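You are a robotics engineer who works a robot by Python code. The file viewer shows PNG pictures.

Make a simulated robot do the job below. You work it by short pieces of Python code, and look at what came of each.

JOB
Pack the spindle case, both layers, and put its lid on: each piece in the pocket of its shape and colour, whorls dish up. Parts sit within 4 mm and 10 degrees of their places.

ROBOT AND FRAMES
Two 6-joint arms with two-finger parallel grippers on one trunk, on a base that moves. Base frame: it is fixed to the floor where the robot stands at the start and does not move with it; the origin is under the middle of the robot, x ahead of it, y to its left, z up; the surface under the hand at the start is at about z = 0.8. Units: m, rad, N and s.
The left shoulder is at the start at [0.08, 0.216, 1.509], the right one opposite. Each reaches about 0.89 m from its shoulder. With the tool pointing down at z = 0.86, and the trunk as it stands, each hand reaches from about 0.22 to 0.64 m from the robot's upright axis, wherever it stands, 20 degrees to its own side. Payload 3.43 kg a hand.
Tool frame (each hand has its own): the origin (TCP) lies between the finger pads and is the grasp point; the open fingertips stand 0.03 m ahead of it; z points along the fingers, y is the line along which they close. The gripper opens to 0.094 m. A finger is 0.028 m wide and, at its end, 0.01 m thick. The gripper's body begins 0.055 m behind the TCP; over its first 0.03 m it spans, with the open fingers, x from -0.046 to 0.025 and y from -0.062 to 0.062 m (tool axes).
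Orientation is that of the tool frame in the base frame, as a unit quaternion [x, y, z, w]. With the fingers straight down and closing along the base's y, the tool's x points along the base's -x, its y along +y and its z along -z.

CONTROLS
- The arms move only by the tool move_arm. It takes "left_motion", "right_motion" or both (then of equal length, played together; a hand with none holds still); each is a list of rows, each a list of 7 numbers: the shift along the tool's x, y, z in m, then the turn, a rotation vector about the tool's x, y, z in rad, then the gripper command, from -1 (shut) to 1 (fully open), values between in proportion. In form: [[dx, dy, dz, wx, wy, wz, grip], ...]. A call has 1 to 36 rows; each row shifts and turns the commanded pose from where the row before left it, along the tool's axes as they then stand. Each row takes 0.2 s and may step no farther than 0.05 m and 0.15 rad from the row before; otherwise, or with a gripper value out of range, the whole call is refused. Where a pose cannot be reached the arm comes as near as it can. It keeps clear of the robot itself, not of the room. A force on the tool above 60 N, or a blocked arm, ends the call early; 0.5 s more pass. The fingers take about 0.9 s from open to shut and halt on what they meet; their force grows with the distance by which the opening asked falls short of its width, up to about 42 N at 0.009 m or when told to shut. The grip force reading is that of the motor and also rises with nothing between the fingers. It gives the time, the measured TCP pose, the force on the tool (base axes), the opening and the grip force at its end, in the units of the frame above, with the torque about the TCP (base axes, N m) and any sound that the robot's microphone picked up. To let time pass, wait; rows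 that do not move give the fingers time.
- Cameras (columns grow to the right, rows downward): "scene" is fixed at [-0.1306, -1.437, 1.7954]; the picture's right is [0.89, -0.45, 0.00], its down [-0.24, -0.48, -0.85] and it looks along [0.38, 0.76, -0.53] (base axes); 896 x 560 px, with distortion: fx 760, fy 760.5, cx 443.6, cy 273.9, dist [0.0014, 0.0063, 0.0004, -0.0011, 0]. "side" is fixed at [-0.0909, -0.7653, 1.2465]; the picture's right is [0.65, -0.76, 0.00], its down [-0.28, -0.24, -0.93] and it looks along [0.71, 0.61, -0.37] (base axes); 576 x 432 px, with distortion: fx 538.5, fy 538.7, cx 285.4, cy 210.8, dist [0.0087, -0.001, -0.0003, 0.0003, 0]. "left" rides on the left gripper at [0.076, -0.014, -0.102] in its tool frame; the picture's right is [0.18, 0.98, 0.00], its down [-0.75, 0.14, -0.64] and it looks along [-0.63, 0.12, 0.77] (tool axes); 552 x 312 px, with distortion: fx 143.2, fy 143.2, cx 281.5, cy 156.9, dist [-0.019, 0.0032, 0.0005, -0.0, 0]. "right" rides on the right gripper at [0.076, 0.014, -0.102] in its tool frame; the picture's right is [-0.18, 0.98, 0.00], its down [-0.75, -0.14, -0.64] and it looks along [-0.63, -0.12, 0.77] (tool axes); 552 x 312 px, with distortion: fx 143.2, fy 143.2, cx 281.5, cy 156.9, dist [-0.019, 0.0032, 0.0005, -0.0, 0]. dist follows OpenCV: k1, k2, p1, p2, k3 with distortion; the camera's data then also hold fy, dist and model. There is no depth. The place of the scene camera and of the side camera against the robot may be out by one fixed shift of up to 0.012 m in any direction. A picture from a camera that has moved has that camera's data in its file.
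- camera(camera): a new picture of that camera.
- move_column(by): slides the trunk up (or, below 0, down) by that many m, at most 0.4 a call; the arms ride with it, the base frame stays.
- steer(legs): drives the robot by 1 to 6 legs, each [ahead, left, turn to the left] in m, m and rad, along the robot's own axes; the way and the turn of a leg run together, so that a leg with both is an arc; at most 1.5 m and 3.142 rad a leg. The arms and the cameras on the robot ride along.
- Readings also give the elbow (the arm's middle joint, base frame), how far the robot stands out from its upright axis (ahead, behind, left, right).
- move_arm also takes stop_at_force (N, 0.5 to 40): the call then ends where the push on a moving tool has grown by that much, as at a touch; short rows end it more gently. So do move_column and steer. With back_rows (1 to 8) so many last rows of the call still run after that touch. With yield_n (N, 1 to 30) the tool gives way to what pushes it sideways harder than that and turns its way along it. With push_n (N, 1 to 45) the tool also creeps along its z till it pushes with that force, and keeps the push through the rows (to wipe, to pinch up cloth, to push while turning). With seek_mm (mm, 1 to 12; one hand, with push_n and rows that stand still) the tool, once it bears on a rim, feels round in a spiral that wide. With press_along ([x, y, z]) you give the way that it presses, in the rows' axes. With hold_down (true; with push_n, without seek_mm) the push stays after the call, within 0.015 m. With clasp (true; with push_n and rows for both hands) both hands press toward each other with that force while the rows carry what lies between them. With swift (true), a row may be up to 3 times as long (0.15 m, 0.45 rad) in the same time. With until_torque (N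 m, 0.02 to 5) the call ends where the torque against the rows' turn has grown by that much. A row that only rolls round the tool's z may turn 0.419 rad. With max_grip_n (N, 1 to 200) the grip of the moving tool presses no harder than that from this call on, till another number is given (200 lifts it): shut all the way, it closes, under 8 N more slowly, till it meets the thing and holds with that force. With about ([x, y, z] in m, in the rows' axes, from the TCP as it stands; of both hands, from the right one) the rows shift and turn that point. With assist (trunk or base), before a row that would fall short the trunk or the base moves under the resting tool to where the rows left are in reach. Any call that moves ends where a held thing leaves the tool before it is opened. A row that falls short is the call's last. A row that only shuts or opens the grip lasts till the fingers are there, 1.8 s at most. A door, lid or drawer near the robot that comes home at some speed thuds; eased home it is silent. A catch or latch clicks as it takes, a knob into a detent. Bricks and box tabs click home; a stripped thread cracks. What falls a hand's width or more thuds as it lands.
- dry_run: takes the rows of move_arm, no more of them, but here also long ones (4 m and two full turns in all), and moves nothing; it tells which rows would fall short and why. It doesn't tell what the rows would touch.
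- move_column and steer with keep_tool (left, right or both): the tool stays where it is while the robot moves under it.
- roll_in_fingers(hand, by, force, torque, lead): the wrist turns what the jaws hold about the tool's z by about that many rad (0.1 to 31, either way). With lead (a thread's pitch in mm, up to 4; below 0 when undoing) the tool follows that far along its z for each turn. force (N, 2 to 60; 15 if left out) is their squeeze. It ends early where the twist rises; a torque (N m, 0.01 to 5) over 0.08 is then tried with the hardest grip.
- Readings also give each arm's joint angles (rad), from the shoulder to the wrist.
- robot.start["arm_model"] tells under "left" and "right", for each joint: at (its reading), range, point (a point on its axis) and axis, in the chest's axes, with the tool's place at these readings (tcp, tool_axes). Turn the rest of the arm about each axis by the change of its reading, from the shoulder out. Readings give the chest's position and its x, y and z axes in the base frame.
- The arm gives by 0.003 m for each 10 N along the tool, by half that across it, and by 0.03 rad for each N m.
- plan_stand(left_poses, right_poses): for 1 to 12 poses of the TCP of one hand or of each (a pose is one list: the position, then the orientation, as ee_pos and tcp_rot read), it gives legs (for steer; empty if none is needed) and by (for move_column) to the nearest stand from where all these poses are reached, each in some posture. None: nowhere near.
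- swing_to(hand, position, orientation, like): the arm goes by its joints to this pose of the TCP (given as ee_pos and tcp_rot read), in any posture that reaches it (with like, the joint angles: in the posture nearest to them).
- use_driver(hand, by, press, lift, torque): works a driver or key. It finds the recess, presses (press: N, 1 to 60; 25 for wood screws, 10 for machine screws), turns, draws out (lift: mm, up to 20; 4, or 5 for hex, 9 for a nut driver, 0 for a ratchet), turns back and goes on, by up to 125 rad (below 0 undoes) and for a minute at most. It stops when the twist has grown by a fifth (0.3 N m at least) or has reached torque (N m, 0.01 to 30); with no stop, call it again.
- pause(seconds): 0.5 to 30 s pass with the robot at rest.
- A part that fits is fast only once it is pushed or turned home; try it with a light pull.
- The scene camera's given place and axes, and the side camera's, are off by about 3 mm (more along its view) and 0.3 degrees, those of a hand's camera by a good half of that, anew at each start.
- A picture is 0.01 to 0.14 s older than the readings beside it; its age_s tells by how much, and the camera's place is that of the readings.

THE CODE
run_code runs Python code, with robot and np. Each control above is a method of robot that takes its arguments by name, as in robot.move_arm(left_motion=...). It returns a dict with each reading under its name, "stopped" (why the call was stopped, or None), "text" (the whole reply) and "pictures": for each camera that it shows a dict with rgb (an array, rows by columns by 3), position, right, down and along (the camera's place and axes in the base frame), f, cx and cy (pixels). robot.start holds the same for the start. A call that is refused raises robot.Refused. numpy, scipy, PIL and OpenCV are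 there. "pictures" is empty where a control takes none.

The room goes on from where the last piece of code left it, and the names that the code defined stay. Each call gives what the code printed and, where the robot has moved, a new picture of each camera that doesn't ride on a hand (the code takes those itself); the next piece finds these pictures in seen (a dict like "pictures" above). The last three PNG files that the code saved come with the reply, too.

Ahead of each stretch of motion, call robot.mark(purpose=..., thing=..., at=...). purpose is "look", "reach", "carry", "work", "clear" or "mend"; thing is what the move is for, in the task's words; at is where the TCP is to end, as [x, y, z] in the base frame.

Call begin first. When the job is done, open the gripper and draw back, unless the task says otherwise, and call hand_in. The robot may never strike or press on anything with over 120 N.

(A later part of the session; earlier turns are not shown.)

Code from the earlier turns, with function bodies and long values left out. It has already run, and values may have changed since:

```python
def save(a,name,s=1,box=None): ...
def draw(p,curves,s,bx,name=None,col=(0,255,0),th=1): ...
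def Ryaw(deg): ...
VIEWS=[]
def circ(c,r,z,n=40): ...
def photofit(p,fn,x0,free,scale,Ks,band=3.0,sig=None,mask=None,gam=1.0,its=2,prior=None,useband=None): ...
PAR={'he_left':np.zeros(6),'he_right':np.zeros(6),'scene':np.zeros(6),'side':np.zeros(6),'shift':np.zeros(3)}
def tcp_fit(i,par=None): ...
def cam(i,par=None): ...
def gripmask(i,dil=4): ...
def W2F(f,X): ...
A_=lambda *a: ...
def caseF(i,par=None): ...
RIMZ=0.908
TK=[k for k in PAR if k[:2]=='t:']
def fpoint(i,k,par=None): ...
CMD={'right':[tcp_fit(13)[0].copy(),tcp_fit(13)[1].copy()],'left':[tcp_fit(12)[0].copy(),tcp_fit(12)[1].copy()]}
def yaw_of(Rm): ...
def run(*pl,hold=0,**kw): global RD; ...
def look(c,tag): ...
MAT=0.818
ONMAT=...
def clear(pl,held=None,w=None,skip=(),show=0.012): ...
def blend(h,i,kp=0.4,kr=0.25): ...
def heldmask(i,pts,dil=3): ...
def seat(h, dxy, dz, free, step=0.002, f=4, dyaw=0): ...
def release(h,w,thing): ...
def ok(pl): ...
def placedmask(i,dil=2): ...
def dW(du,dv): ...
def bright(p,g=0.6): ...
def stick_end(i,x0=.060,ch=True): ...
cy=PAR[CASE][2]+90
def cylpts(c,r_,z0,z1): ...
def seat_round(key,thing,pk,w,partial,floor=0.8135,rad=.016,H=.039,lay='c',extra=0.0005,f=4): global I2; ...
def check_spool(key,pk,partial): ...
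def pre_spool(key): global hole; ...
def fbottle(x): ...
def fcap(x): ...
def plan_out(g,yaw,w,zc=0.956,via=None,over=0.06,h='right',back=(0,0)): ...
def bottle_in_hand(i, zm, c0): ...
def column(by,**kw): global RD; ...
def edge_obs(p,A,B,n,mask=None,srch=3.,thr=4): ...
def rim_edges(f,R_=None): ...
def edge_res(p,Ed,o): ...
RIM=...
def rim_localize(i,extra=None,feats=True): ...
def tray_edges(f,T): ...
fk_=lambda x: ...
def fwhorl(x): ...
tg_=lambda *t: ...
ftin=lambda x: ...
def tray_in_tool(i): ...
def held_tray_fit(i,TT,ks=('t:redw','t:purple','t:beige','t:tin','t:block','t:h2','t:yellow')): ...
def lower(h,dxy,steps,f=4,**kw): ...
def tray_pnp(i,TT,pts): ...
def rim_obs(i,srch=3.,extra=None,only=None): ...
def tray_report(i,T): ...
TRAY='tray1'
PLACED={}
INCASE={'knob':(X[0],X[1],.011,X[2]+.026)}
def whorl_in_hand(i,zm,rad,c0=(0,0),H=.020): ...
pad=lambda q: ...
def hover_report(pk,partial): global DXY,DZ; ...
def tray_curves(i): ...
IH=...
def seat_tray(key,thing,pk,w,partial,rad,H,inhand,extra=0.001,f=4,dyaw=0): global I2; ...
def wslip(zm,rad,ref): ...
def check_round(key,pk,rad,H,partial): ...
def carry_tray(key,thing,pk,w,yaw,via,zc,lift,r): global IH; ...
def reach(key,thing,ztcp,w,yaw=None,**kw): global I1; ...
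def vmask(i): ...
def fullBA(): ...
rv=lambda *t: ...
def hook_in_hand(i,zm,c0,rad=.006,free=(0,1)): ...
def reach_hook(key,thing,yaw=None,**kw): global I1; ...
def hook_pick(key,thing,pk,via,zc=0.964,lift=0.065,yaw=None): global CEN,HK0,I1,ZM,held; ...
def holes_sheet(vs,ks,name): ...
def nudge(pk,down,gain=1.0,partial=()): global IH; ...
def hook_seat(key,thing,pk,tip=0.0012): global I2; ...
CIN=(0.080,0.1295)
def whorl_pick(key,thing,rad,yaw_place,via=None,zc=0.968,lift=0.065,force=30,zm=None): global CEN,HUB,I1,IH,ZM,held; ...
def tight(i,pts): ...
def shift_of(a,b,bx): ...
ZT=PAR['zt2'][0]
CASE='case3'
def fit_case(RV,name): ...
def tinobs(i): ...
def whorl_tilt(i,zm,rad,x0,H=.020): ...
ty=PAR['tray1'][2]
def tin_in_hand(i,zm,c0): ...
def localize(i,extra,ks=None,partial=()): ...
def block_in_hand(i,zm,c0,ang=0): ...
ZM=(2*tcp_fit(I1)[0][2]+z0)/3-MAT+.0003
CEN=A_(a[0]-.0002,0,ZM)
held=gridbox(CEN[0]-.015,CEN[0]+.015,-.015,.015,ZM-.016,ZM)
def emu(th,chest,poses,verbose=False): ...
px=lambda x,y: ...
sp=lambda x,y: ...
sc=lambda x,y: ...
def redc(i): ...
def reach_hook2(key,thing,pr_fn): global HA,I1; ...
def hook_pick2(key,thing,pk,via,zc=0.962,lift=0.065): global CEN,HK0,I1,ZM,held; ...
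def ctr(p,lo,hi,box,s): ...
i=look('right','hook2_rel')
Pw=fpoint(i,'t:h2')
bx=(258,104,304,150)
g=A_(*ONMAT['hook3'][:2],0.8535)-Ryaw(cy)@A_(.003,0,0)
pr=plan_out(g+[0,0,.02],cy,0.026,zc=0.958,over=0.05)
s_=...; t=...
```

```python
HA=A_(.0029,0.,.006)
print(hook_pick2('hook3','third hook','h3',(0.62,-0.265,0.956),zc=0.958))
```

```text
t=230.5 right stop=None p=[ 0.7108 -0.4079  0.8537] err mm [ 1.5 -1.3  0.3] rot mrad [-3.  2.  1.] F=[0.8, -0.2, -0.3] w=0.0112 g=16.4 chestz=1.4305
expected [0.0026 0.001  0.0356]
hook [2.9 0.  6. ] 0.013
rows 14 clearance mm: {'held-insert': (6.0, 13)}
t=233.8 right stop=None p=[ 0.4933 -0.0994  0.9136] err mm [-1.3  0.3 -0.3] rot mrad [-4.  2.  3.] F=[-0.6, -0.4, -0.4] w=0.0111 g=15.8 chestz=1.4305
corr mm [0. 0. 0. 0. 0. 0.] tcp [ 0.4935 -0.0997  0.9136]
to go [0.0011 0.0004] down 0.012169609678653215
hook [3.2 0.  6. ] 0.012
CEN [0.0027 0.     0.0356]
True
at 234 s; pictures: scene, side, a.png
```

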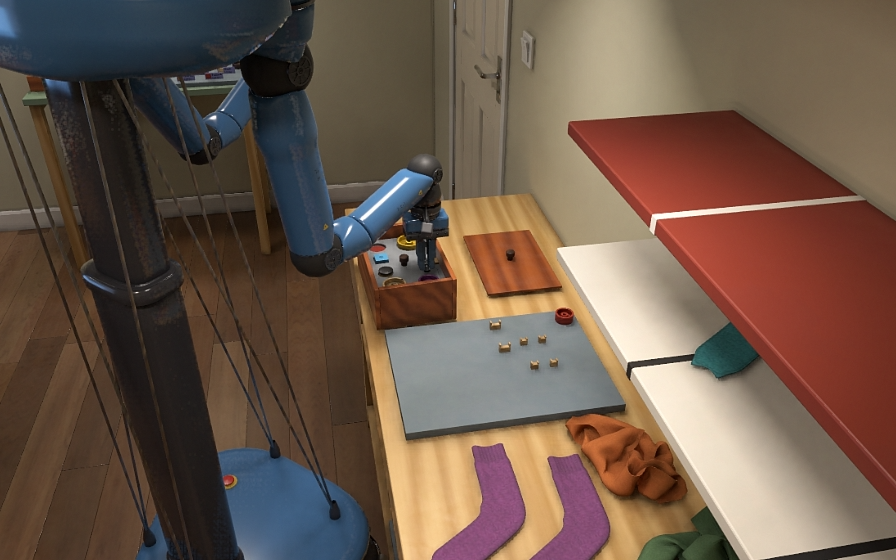

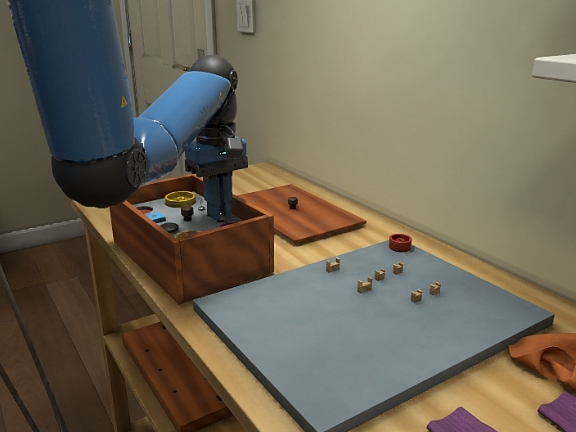

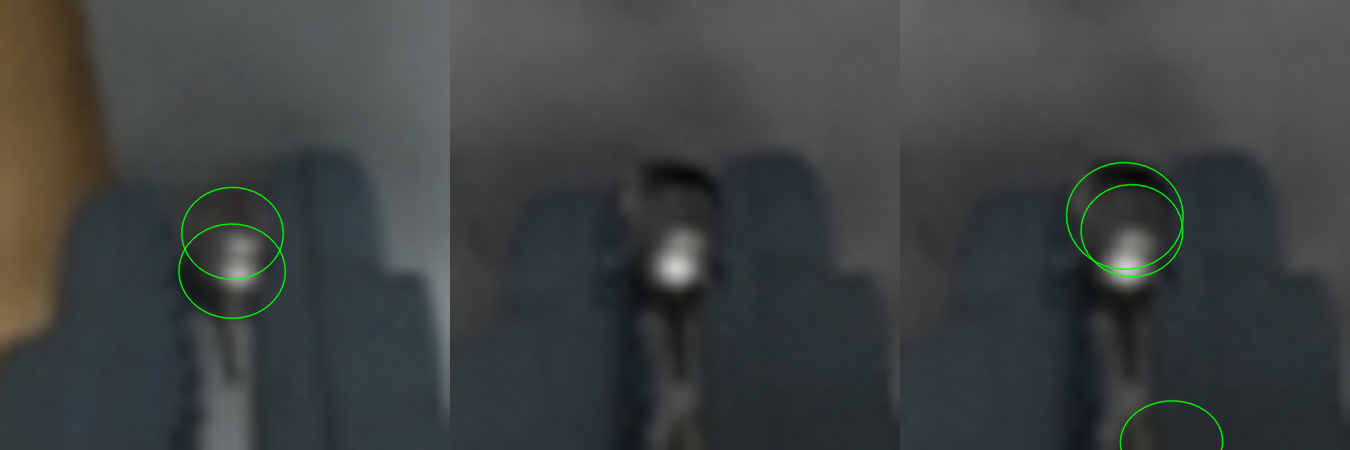

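```python
def ringfit(i,c,rs,z,hub=None):
    p=cam(i); m=gripmask(i,2)
    fn=lambda x:[circ(x,r_,z) for r_ in rs]+([circ(x,hub[0],hub[1],20)] if hub else [])
    n=len(rs)+(hub is not None)
    o=photofit(p,fn,[*c[:2]],[0,1],[.002]*2,[12]*len(rs)+([3] if hub else [])+[6],band=2.2,mask=m,its=4); return o['x'][:2],o['rms']
def lm(i,ks=('purple','beige','tin','knob')):
    out={}
    for k in ks:
        c=INCASE[k]; zt=c[3]
        try:
            if k in('purple','beige','yellow'): x,e=ringfit(i,c,[c[2]-.0003,c[2]-.0045],ZT-.006+.02,(.003,ZT-.006+.0153))
            else:
                p=cam(i); fn=lambda x:[np.vstack([circ(x,c[2],zt-.0005),circ(x,c[2],zt-(.004 if k=='tin' else .011))])]
                o=photofit(p,fn,[*c[:2]],[0,1],[.002]*2,[12,12],band=2.2,mask=gripmask(i,2),its=4); x,e=o['x'][:2],o['rms']
            out[k]=(np.round((x-A_(*c[:2]))*1000,1).tolist(),round(float(e),3))
        except Exception as ex: out[k]=str(ex)[:40]
    return out
for j in (125,126,127,128,130,131,IH): print(j,lm(j))
save(draw(bright(cam(IH),.7),[circ(INCASE[k],INCASE[k][2],INCASE[k][3]) for k in('purple','beige','tin','knob')],3,(120,0,460,200)),'b.png')
```

```text
125 {'purple': ([2.0, 1.0], 0.054), 'beige': ([0.3, 0.1], 0.025), 'tin': ([0.6, 1.5], 0.019), 'knob': ([1.3, -2.3], 0.015)}
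126 {'purple': ([-1.7, 1.9], 0.069), 'beige': ([0.2, 0.3], 0.023), 'tin': ([0.3, 1.7], 0.018), 'knob': ([1.3, -1.8], 0.017)}
127 {'purple': ([2.0, 1.0], 0.05), 'beige': ([-0.1, 0.1], 0.025), 'tin': ([0.1, 1.7], 0.019), 'knob': ([1.2, -2.0], 0.018)}
128 {'purple': ([2.0, 1.1], 0.051), 'beige': ([0.1, 0.1], 0.029), 'tin': ([0.3, 1.6], 0.021), 'knob': ([1.3, -2.2], 0.019)}
130 {'purple': ([2.1, 0.9], 0.05), 'beige': ([0.1, -0.1], 0.026), 'tin': ([0.1, 1.6], 0.02), 'knob': ([1.2, -2.1], 0.018)}
131 {'purple': ([2.0, 1.1], 0.049), 'beige': ([0.7, 0.1], 0.026), 'tin': ([1.0, 1.3], 0.019), 'knob': ([1.4, -2.2], 0.018)}
137 {'purple': ([2.0, 0.1], 0.055), 'beige': ([0.8, -0.8], 0.032), 'tin': ([1.4, 0.2], 0.024), 'knob': ([1.0, -4.4], 0.03)}
at 234 s; pictures: b.png
```

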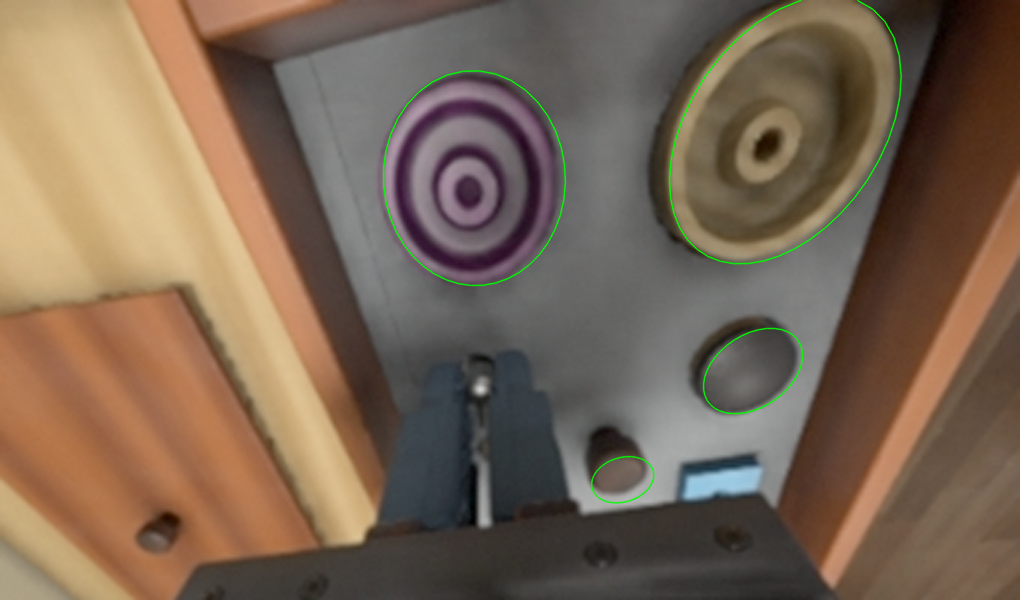

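```python
REF={'purple':A_(2.0,1.0),'beige':A_(.2,.1)}
def lm_loc(i):
    PAR['v%d'%i]=np.zeros(6); o=lm(i,('purple','beige')); d=-(0.7*(A_(*o['purple'][0])-REF['purple'])+0.3*(A_(*o['beige'][0])-REF['beige']))/1000
    PAR['v%d'%i][:2]=d; print(o,'corr',d*1000)
lm_loc(IH); CEN[0]=.003
t,Rm=tcp_fit(IH); X=t+Rm@CEN; Pw=fpoint(IH,'t:h3'); DXY=Pw[:2]-X[:2]; print('to go',W2F(caseF(IH),Pw)-W2F(caseF(IH),X))
DXY=A_(*dW(.0011,-.0002)[:2])
r=seat('right',DXY,t[2]-0.9050,0.0035,step=0.0013,f=3.5)
I2=look('right','hook3_seat'); lm_loc(I2)
t,Rm=tcp_fit(I2); X=t+Rm@CEN; print(t,'bottom under tray top',ZT-X[2],'off',W2F(caseF(I2),X)-W2F(caseF(I2),Pw))
bx=(262,108,300,146); save(np.hstack([draw(ctr(cam(j),10,80,bx,1),[],12,bx) for j in(IH,I2)]),'a.png')
```

```text
{'purple': ([2.0, 0.1], 0.055), 'beige': ([0.8, -0.8], 0.032)} corr [-0.18  0.9 ]
to go [ 0.0014 -0.0002]
t=235.3 right stop=None p=[ 0.4958 -0.0996  0.9059] err mm [0.5 0.5 0.7] rot mrad [-3.  2.  2.] F=[-0.5, -0.8, 1.0] w=0.0111 g=16.1 chestz=1.4305
{'purple': ([1.7, -0.3], 0.055), 'beige': ([0.3, -1.2], 0.031)} corr [0.18 1.3 ]
[ 0.4956 -0.0989  0.9056] bottom under tray top 0.0022958765849012686 off [0.0007 0.0006]
at 235 s; pictures: scene, side, a.png
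```

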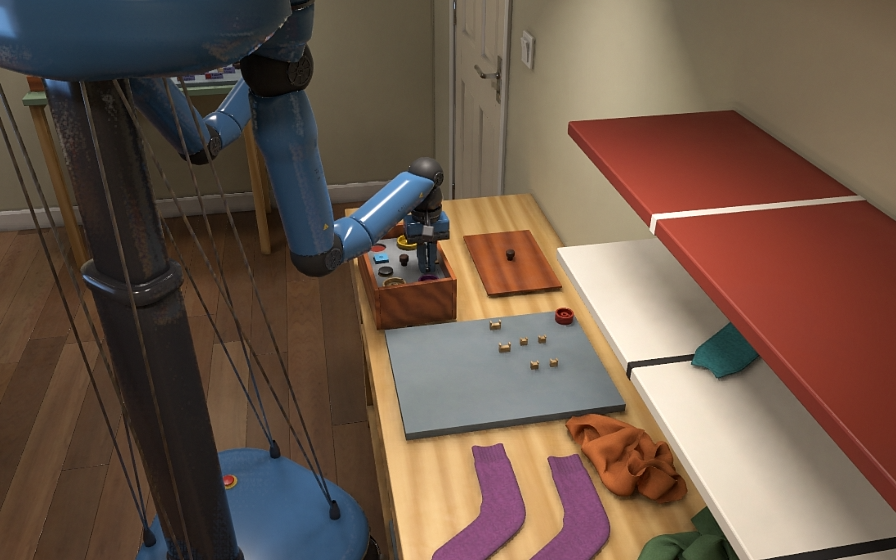

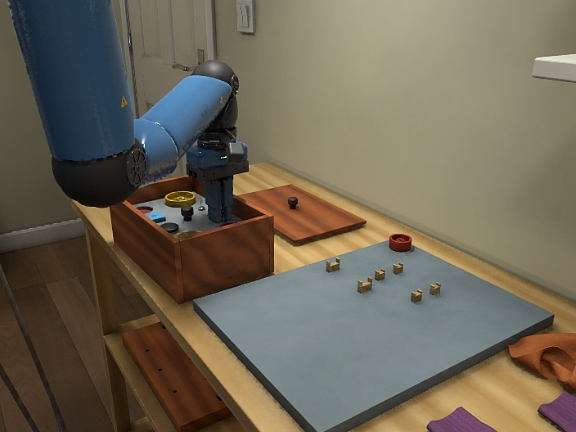

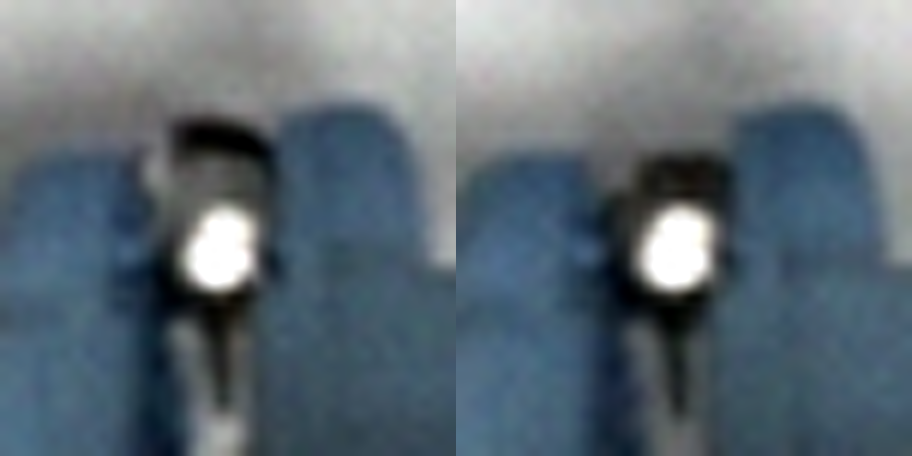

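```python
blend('right',I2,.3,.2)
release('right',0.018,'third hook')
i=look('right','hook3_rel'); lm_loc(i); Pw=fpoint(i,'t:h3')
PLACED['hook3']=cylpts(W2F(caseF(i),Pw),.006,ZT,ZT+.022); INCASE['hook3']=(Pw[0],Pw[1],.006,ZT+.022)
bx=(258,104,304,150)
save(np.hstack([draw(ctr(cam(I2),10,110,bx,1),[],9,bx),draw(ctr(cam(i),10,110,bx,1),[],9,bx),draw(ctr(cam(i),10,110,bx,1),[circ(Pw,.007,ZT),np.linspace(Pw,Pw+[0,0,.022],3)],9,bx)]),'a.png')
print(PAR['t:redw'],PAR[TRAY],PAR[CASE],CIN,RIMZ,RIM, W2F(caseF(i),fpoint(i,'t:redw')))
```

```text
t=235.8 right stop=None p=[ 0.4954 -0.101   0.9059] err mm [ 0.  -1.3  0.6] rot mrad [-3.  1.  2.] F=[0.0, -0.7, 0.5] w=0.0179 g=0.2 chestz=1.4305
{'purple': ([1.6, 0.3], 0.055), 'beige': ([0.1, -0.5], 0.032)} corr [0.31 0.67]
[-0.0429  0.0988] [  0.454   -0.0582 -12.4635] [  0.4568  -0.0534 -12.754 ] (0.08, 0.1295) 0.908 [ 0.0012 -0.0007  0.0802  0.1304  0.0896  0.14    0.9078  0.1716] [-0.045   0.0934]
at 236 s; pictures: scene, side, a.png
```

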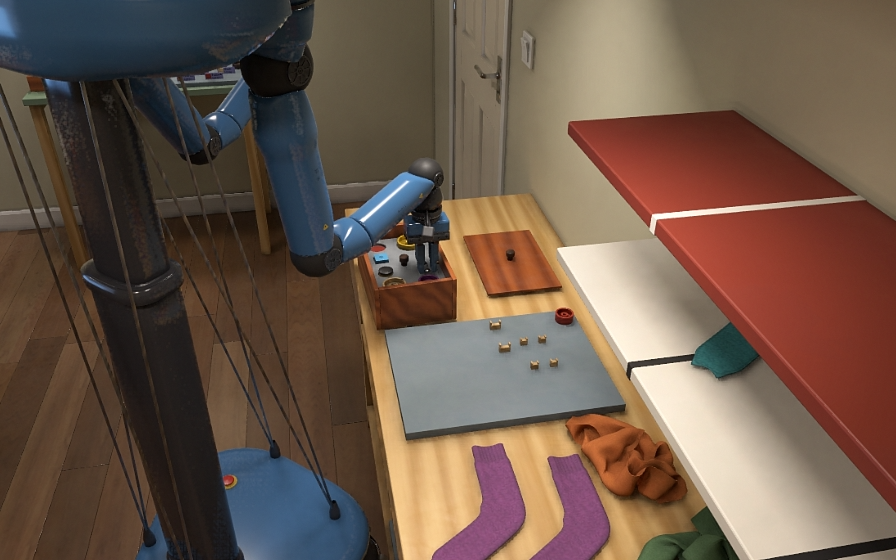

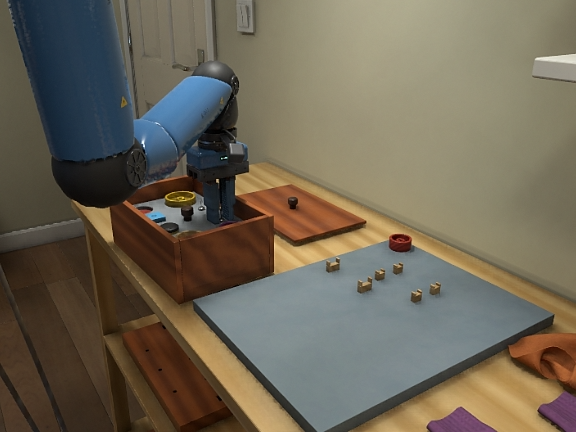

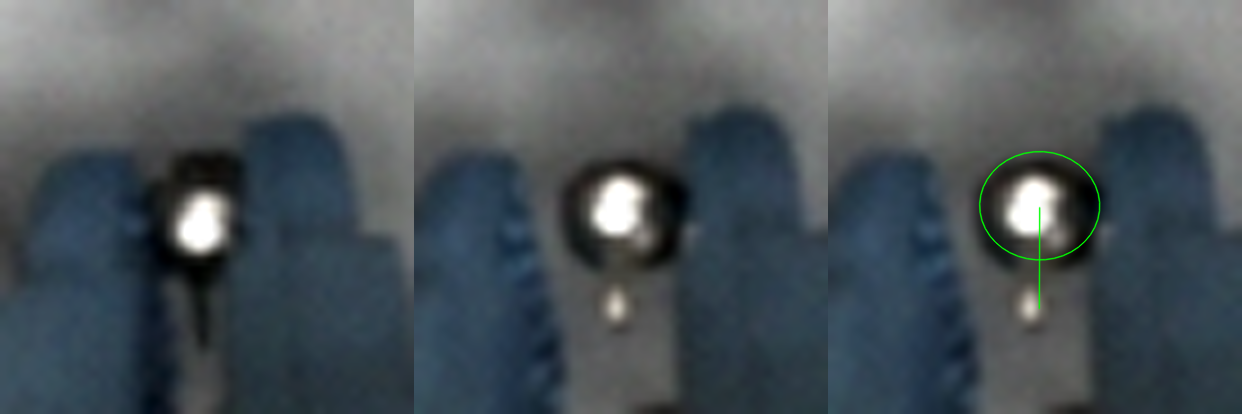

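```python
blend('right',i,.3,.2)
g=A_(*ONMAT['redw'][:2],0.8605); pr=plan_out(g,ty,0.056,zc=0.958,over=0.06); clear(pr,show=0.008)
if ok(pr):
    robot.mark(purpose='reach',thing='red whorl',at=g.round(4).tolist()); run(pr); I1=look('right','redw_pre'); blend('right',I1,.3,.2)
    t,Rm=tcp_fit(I1); c=Rm.T@(A_(*ONMAT['redw'][:2],MAT)-t); print('expected',c); a,b,cur=whorl_in_hand(I1,t[2]-MAT,.020,c[:2])
    save(np.hstack([draw(bright(cam(I1),.8),q,6,(230,85,330,175)) for q in ([],cur)]),'a.png')
    s_=look('side','redw_pre'); save(draw(bright(cam(s_),.7),[],9,(130,175,255,245)),'b.png')
```

```text
rows 25 clearance mm: {'hand-insert': (4.1, 0), 'hand-redw': (8.0, 23), 'hand-hook3': (2.3, 2)}
t=241.1 right stop=None p=[ 0.7134 -0.3409  0.8607] err mm [ 1.7 -1.3  0.2] rot mrad [-0.  0.  1.] F=[0.1, -0.2, -0.1] w=0.0563 g=0.0 chestz=1.4305
expected [0.0012 0.0005 0.0424]
whorl [ 0.8  0.1 19.7  4. ] hub [ 0.5 -0.1  3.2]
at 241 s; pictures: scene, side, a.png, b.png
```

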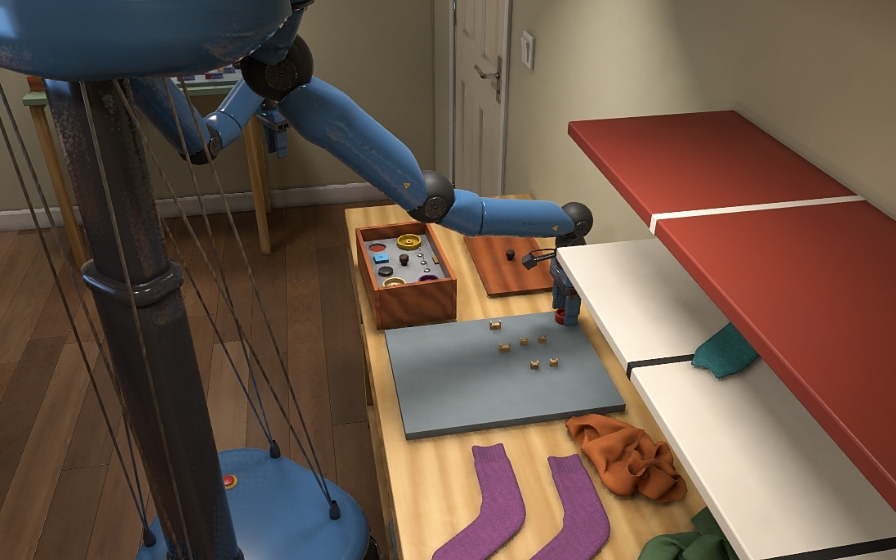

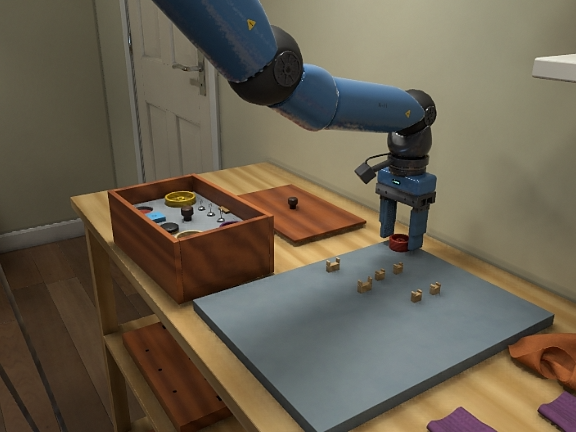

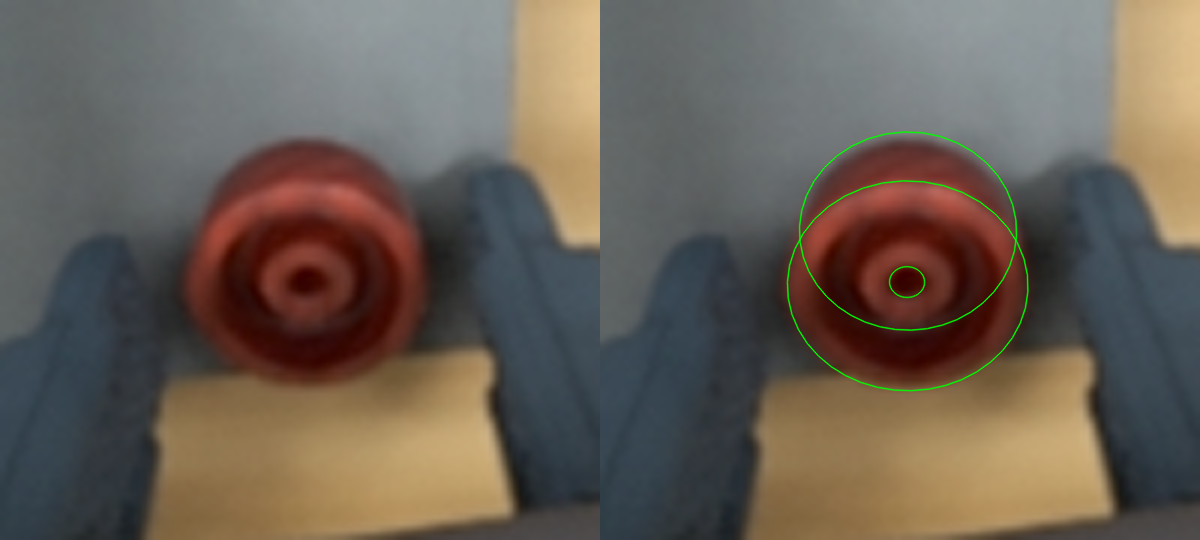

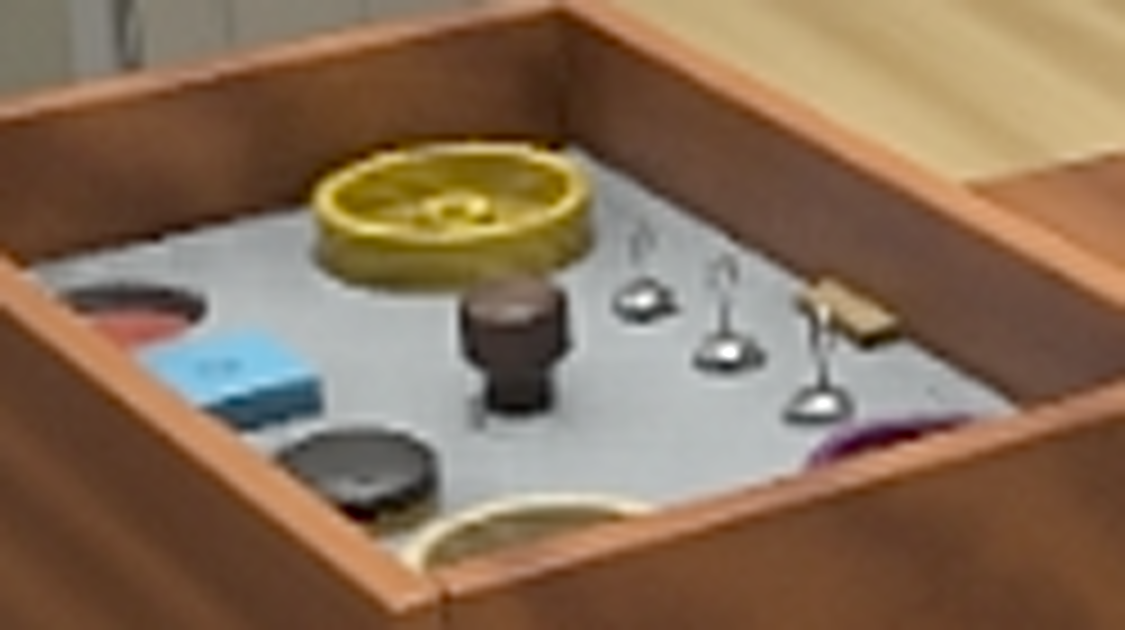

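```python
okk=whorl_pick('redw','red whorl',.020,ty,via=(0.60,-0.17,0.962),zc=0.964,lift=0.07,force=32)
print(okk)
if okk:
    hover_report('redw',['t:redw']); a,b,cur=whorl_in_hand(IH,ZM,.020,CEN[:2])
    save(np.hstack([draw(bright(cam(IH),.7),q,6,(225,75,335,175)) for q in ([],tray_curves(IH)+cur)]),'a.png')
    save(draw(bright(cam(IH),.7),tray_curves(IH)+[np.linspace(*e,20) for e in rim_edges(caseF(IH)).values()],3,(100,20,460,240)),'b.png')
```

```text
whorl [ 0.8  0.1 19.7  4. ] hub [ 0.5 -0.1  3.2]
expected [0.0012 0.0005 0.0424]
t=242.4 right stop=None p=[ 0.7132 -0.341   0.8612] err mm [ 1.2 -1.2  0.7] rot mrad [-2.  2.  1.] F=[-0.7, 0.9, 1.3] w=0.0392 g=29.1 chestz=1.4305
whorl [-0.2 -0.1 19.9  3.7] hub [-0.4 -0.8  3.6]
CEN [-0.0001  0.      0.0427]
rows 17 clearance mm: {'hand-leftwall': (6.0, 15), 'held-insert': (6.0, 16)}
t=246.2 right stop=None p=[0.4312 0.0456 0.9213] err mm [-2.2 -2.   0.3] rot mrad [-2.  0.  1.] F=[0.0, 0.6, -0.6] w=0.0392 g=29.0 chestz=1.4305
True
corr mm [0. 0. 0. 0. 0. 0.] tcp [0.4319 0.0471 0.9208]
to go [0.0014 0.0009] down 0.012344171785737101
whorl [ 0.  -0.2 19.9  4.3] hub [-1.   0.1  3.8]
at 246 s; pictures: scene, side, a.png, b.png
```

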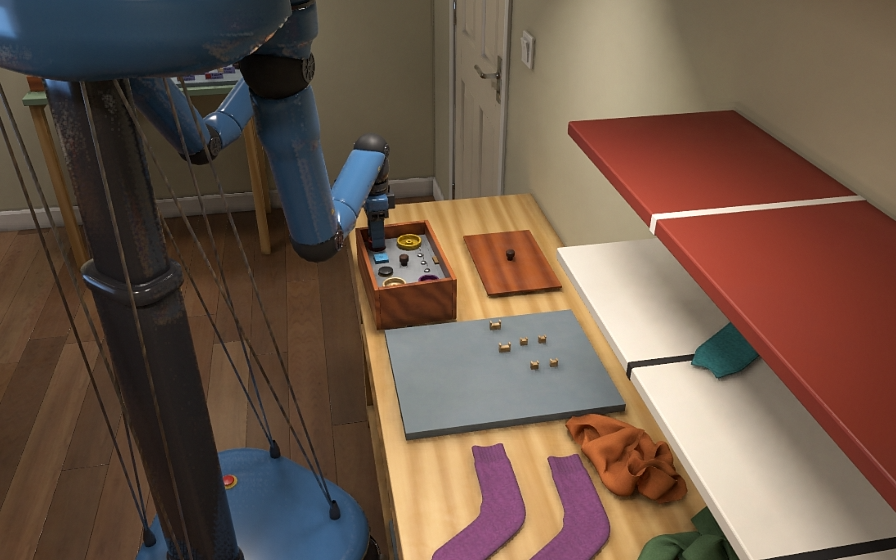

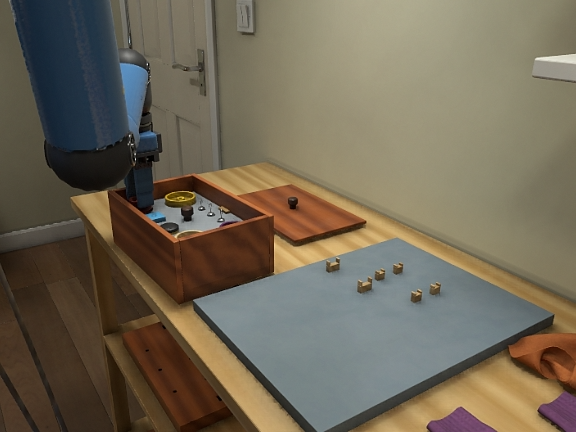

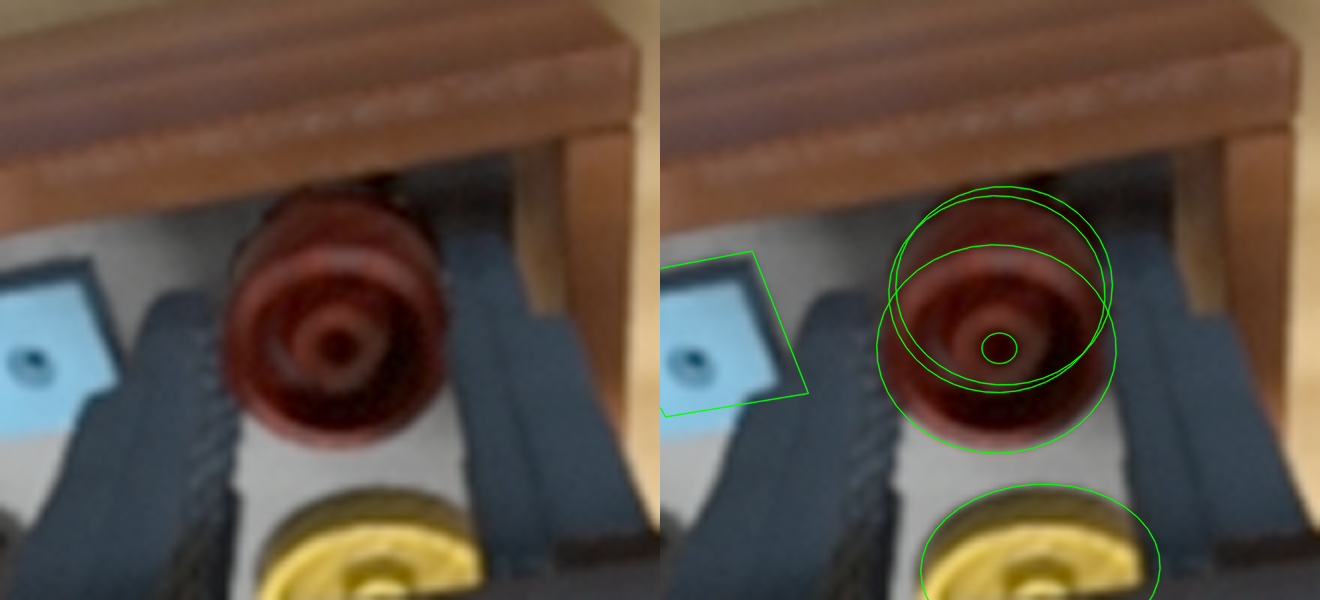

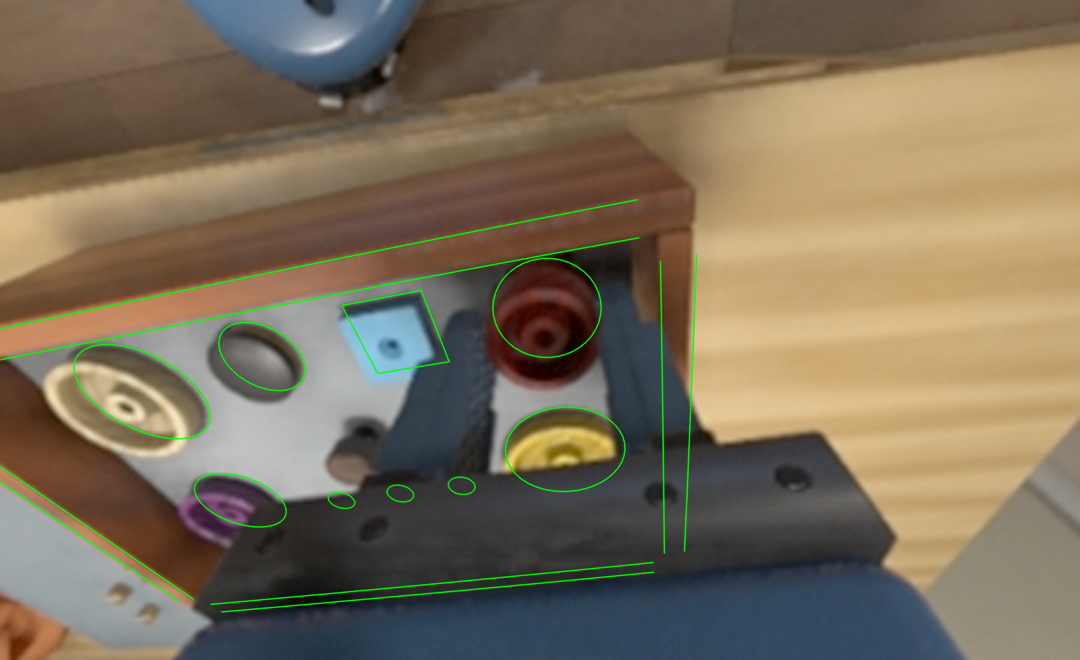

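```python
def rim_off(i,keys=('u-1i','u-1o','v+1i','v+1o'),extra=None):
    o=[q for q in rim_obs(i,4.,extra) if q[0] in keys]; p=cam(i); f0=caseF(i); out={}
    for k in keys:
        ok_=[q for q in o if q[0]==k]
        if len(ok_)<3: continue
        e=lambda d:np.median(edge_res(p,rim_edges(np.r_[f0[:2]+(dW(d,0) if k[0]=='u' else dW(0,d))[:2],f0[2:]]),ok_))
        e0,e1=e(0),e(.001); out[k]=(round(float(-e0/(e1-e0)),2),len(ok_))
    return out
def holefit(i,c,z,r=.003):
    o=photofit(cam(i),lambda x:[circ(x,r,z,20)],[*c[:2]],[0,1],[.002]*2,[3,1],band=2,mask=gripmask(i,1),its=4); return np.round(np.ravel(dWinv(o['x'][:2]-A_(*c[:2])))*1000,1)
def dWinv(d): a=np.radians(PAR[CASE][2]); return A_(np.cos(a)*d[0]+np.sin(a)*d[1],-np.sin(a)*d[0]+np.cos(a)*d[1])
localize(118,heldmask(118,held,2)|placedmask(118),ks=['t:redw'],partial=['t:redw'])
for j in(114,115,117,118,IH):
    print(j,VIEWS[j].get('tag'),tcp_fit(j)[0],PAR.get('v%d'%j,np.zeros(6))[:2]*1000,rim_off(j),'\n    ',{k:np.round(dWinv(A_(*v[0])),1).tolist() for k,v in lm(j,('tin','beige')).items()},'block',holefit(j,INCASE['block'],ZT+.0095) if j>=118 else '', 'beige hub',holefit(j,INCASE['beige'],ZT+.0093))
```

```text
118 t:redw d [ 0.3 -0.9] size [20.7  6.5] rms 0.031 fr 0.65
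view 118 right n 1 rms px 0.02 []
corr mm [-0.2  0.8  0.   0.   0.   0. ] tcp [ 0.4182 -0.011   0.9059]
114 block_hover [ 0.4209 -0.0104  0.9184] [-0.0644  0.5877] {'u-1i': (-0.36, 25), 'u-1o': (-0.21, 24), 'v+1i': (-0.55, 10), 'v+1o': (-0.73, 11)} 
     {'tin': [-0.3, -0.1], 'beige': [-1.4, -0.4]} block  beige hub [-1.2 -1.1]
115 block_seat [ 0.4204 -0.0114  0.9132] [0.1602 0.95  ] {'u-1i': (-0.49, 24), 'u-1o': (-0.32, 23), 'v+1i': (-0.71, 10), 'v+1o': (-0.91, 11)} 
     {'tin': [-0.6, 0.8], 'beige': [-1.9, 0.8]} block  beige hub [-1.3  0.1]
117 block_seat2 [ 0.4191 -0.0107  0.9059] [-0.0817 -0.4359] {'u-1i': (-0.27, 21), 'u-1o': (-0.18, 24), 'v+1i': (-0.87, 9), 'v+1o': (-1.06, 11)} 
     {'tin': [-0.3, 0.6], 'beige': [-1.6, 0.6]} block  beige hub [-1.  -0.3]
118 block_rel [ 0.4182 -0.011   0.9059] [-0.2489  0.838 ] {'u-1i': (-0.43, 20), 'u-1o': (-0.39, 25), 'v+1i': (-0.44, 9), 'v+1o': (-0.66, 11)} 
     {'tin': [-0.3, -0.3], 'beige': [-1.6, -0.8]} block [-0.1  0.2] beige hub [-1.  -1.5]
143 redw_hover [0.4319 0.0471 0.9208] [0. 0.] {'u-1i': (-0.68, 19), 'u-1o': (-0.81, 24), 'v+1o': (-1.07, 4)} 
     {'tin': [0.5, -0.2], 'beige': [-1.2, -0.5]} block [-0.5  0.5] beige hub [-0.6 -1.1]
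at 246 s; pictures: none, as the robot has not moved
```

```python
Pw=fpoint(IH,'t:redw')
for j in(IH-3,IH-1,IH):
    if VIEWS[j]['cam']=='right': whorl_tilt(j,ZM,.02,CEN[0])
REFR={'u-1i':-.39,'u-1o':-.28,'v+1i':-.64,'v+1o':-.84}
def red_loc(i):
    PAR['v%d'%i]=np.zeros(6); o=rim_off(i); hb=holefit(i,INCASE['block'],ZT+.0095)-A_(-.1,.2)
    du=np.mean([o[k][0]-REFR[k] for k in o if k[0]=='u']+[hb[0]]); dv=np.mean([o[k][0]-REFR[k] for k in o if k[0]=='v']+[hb[1]])
    PAR['v%d'%i][:2]=-dW(du/1000,dv/1000)[:2]; t,Rm=tcp_fit(i); X=t+Rm@CEN; off=W2F(caseF(i),X)-W2F(caseF(i),Pw)
    print(o,hb,'tcp',t,'off',off,'bottom under tray top',ZT-X[2]); return off
off=red_loc(IH); t,Rm=tcp_fit(IH)
r=seat('right',A_(*dW(-off[0],-off[1])[:2])*0.9,t[2]-0.9118,0.0035,step=0.0014,f=3)
I2=look('right','redw_seat'); off=red_loc(I2); whorl_tilt(I2,ZM,.02,CEN[0])
save(np.hstack([draw(bright(cam(j),.7),[],6,(225,75,335,175)) for j in (IH,I2)]),'a.png')
```

```text
140 dx,dz mm [0.6 0.6] tilt deg -2.1 bottom edges [(array([ 0.3381, -0.3168]), np.float64(-0.05600907478123385)), (array([ 0.3781, -0.3165]), np.float64(-0.05449140363771843))]
142 dx,dz mm [0.2 0.7] tilt deg -1.2 bottom edges [(array([ 0.338 , -0.3166]), np.float64(-0.0552655034540247)), (array([ 0.378 , -0.3163]), np.float64(-0.05444803920185559))]
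143 dx,dz mm [ 1.1 -1.1] tilt deg 1.7 bottom edges [(array([-0.0229, -0.001 ]), np.float64(0.007518208454404762)), (array([ 0.017 , -0.0007]), np.float64(0.006333470652443274))]
{'u-1i': (-0.68, 19), 'u-1o': (-0.81, 24), 'v+1o': (-1.07, 4)} [-0.4  0.3] tcp [0.4323 0.047  0.9208] off [-0.001  -0.0009] bottom under tray top -0.005844171785737151
t=247.7 right stop=stopped in row 5 (right hand): the force on the tool changed by as much as was asked; the commanded pose now lies on the row's line, as far along as the tool got p=[0.4344 0.0485 0.9157] err mm [0.4 0.4 3.8] rot mrad [-2.  2.  0.] F=[-1.1, -0.7, 0.1] w=0.0392 g=29.6 chestz=1.4305
{'u-1i': (-0.68, 23), 'u-1o': (-0.73, 25), 'v+1o': (0.04, 3)} [-0.8  1.6] tcp [0.4341 0.0481 0.9161] off [0.0006 0.0006] bottom under tray top -0.0011495485637550429
144 dx,dz mm [ 1.1 -1.2] tilt deg 1.7 bottom edges [(array([-0.021 ,  0.0004]), np.float64(0.0029630397022781807)), (array([0.0189, 0.0007]), np.float64(0.0017350327837033497))]
at 248 s; pictures: scene, side, a.png
```

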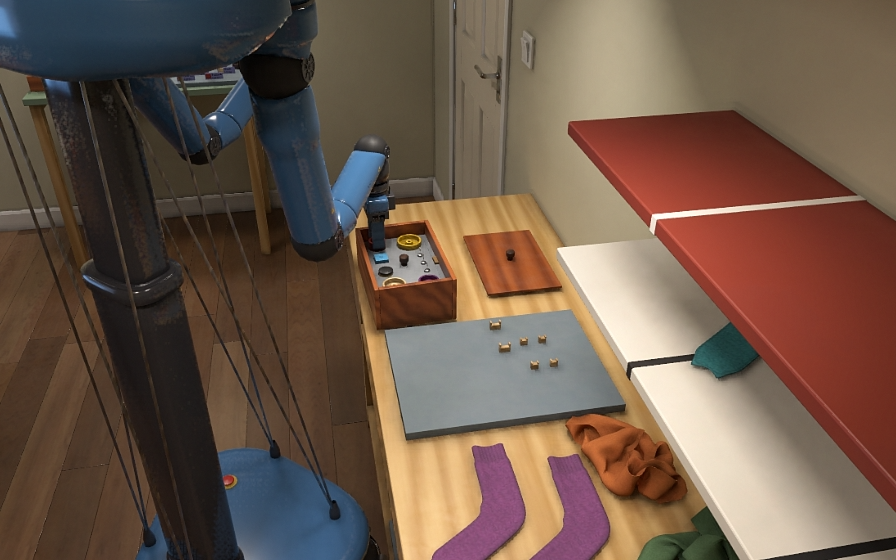

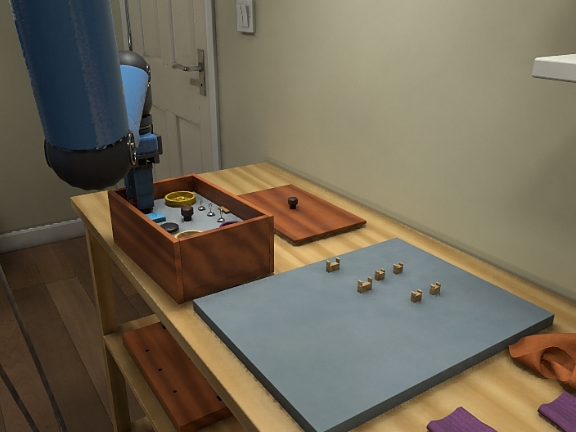

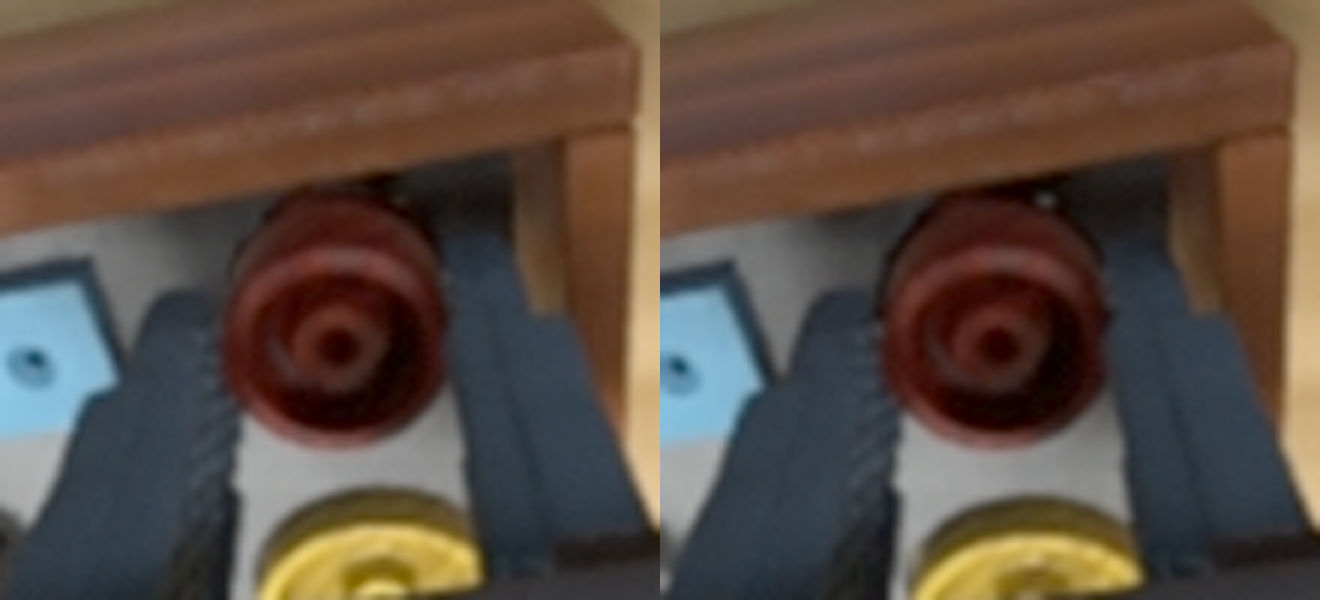

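```python
t,Rm=tcp_fit(I2); CMD['right'][0]=t.copy()
r=lower('right',dW(-0.0008,-0.0008)[:2],[0.0001,0.0005,0.001,0.0012,0.0014],f=3)
I3=look('right','redw_seat2'); off=red_loc(I3); whorl_tilt(I3,ZM,.02,CEN[0])
save(np.hstack([draw(bright(cam(j),.7),[],6,(225,75,335,175)) for j in (I2,I3)]),'a.png')
```

```text
t=249.2 right stop=None p=[0.4329 0.0479 0.913 ] err mm [-0.3  0.4  1.1] rot mrad [-2.  0.  0.] F=[0.4, -0.2, 0.0] w=0.0392 g=28.7 chestz=1.4305
{'u-1i': (-0.25, 22), 'u-1o': (-0.3, 25), 'v+1o': (-0.38, 4)} [0.  0.5] tcp [0.4329 0.0477 0.913 ] off [-0.0004 -0.    ] bottom under tray top 0.0020206361374611737
145 dx,dz mm [ 0.9 -0.8] tilt deg 1.2 bottom edges [(array([-0.0216, -0.0002]), np.float64(-0.0008081593780695506)), (array([0.0184, 0.0001]), np.float64(-0.0015827583926639743))]
at 249 s; pictures: scene, side, a.png
```

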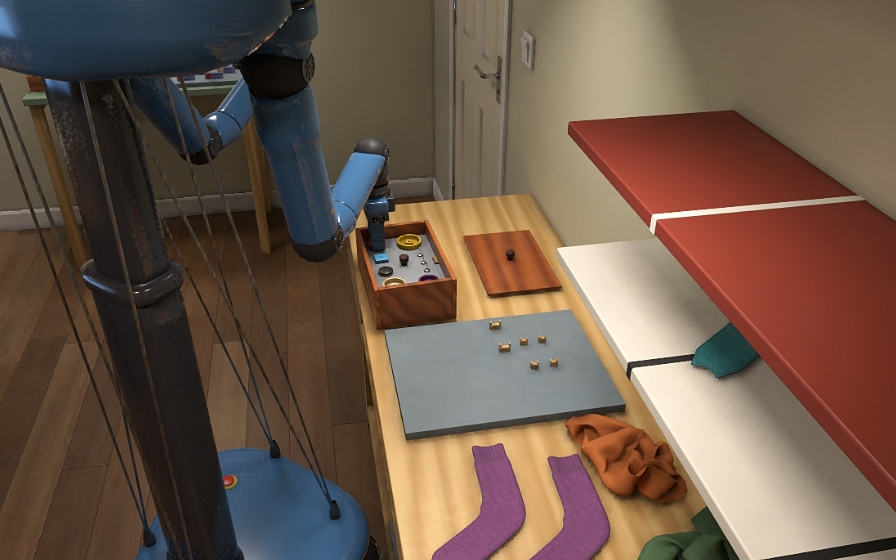

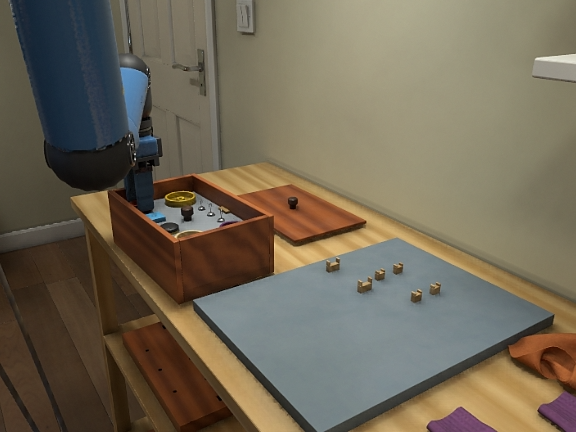

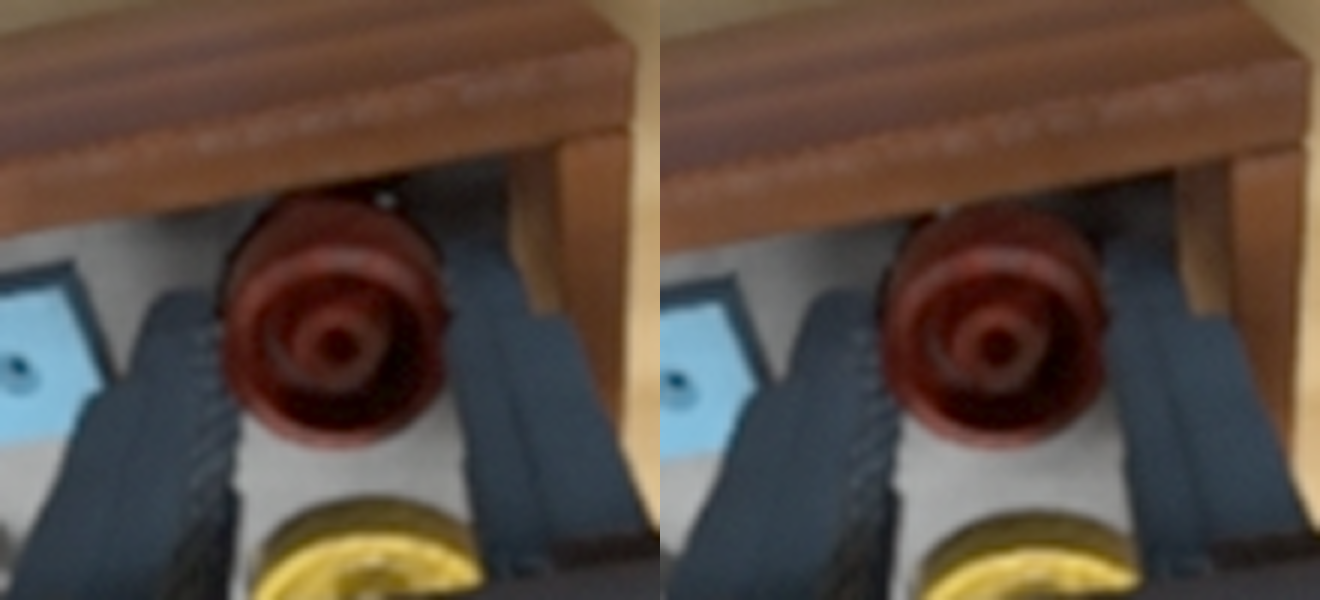

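```python
release('right',0.0445,'red whorl')
I4=look('right','redw_rel'); red_loc(I4); t,Rm=tcp_fit(I4)
whorl_tilt(I4,t[2]-(ZT-.006),.02,0.0)
PLACED['redw']=cylpts(W2F(caseF(I4),Pw),.02,ZT,ZT+.014); INCASE['redw']=(Pw[0],Pw[1],.02,ZT+.014)
save(np.hstack([draw(bright(cam(I4),.7),q,6,(225,75,335,175)) for q in ([],[circ(Pw,.02,ZT+.014),circ(Pw,.003,ZT+.0093)])]),'a.png')
```

```text
t=249.9 right stop=None p=[0.4331 0.0479 0.913 ] err mm [-0.1  0.4  1.1] rot mrad [-2.  0.  0.] F=[-0.6, -0.2, -1.3] w=0.0450 g=0.1 chestz=1.4305
{'u-1i': (-0.11, 23), 'u-1o': (-0.31, 25)} [0.  0.1] tcp [0.4332 0.0481 0.913 ] off [-0.0003  0.0004] bottom under tray top 0.0020259291689179726
146 dx,dz mm [ 0.3 -1.2] tilt deg -0.1 bottom edges [(array([-0.0206,  0.0002]), np.float64(-0.004849445440495814)), (array([0.0194, 0.0005]), np.float64(-0.004749707527487934))]
at 250 s; pictures: scene, side, a.png
```

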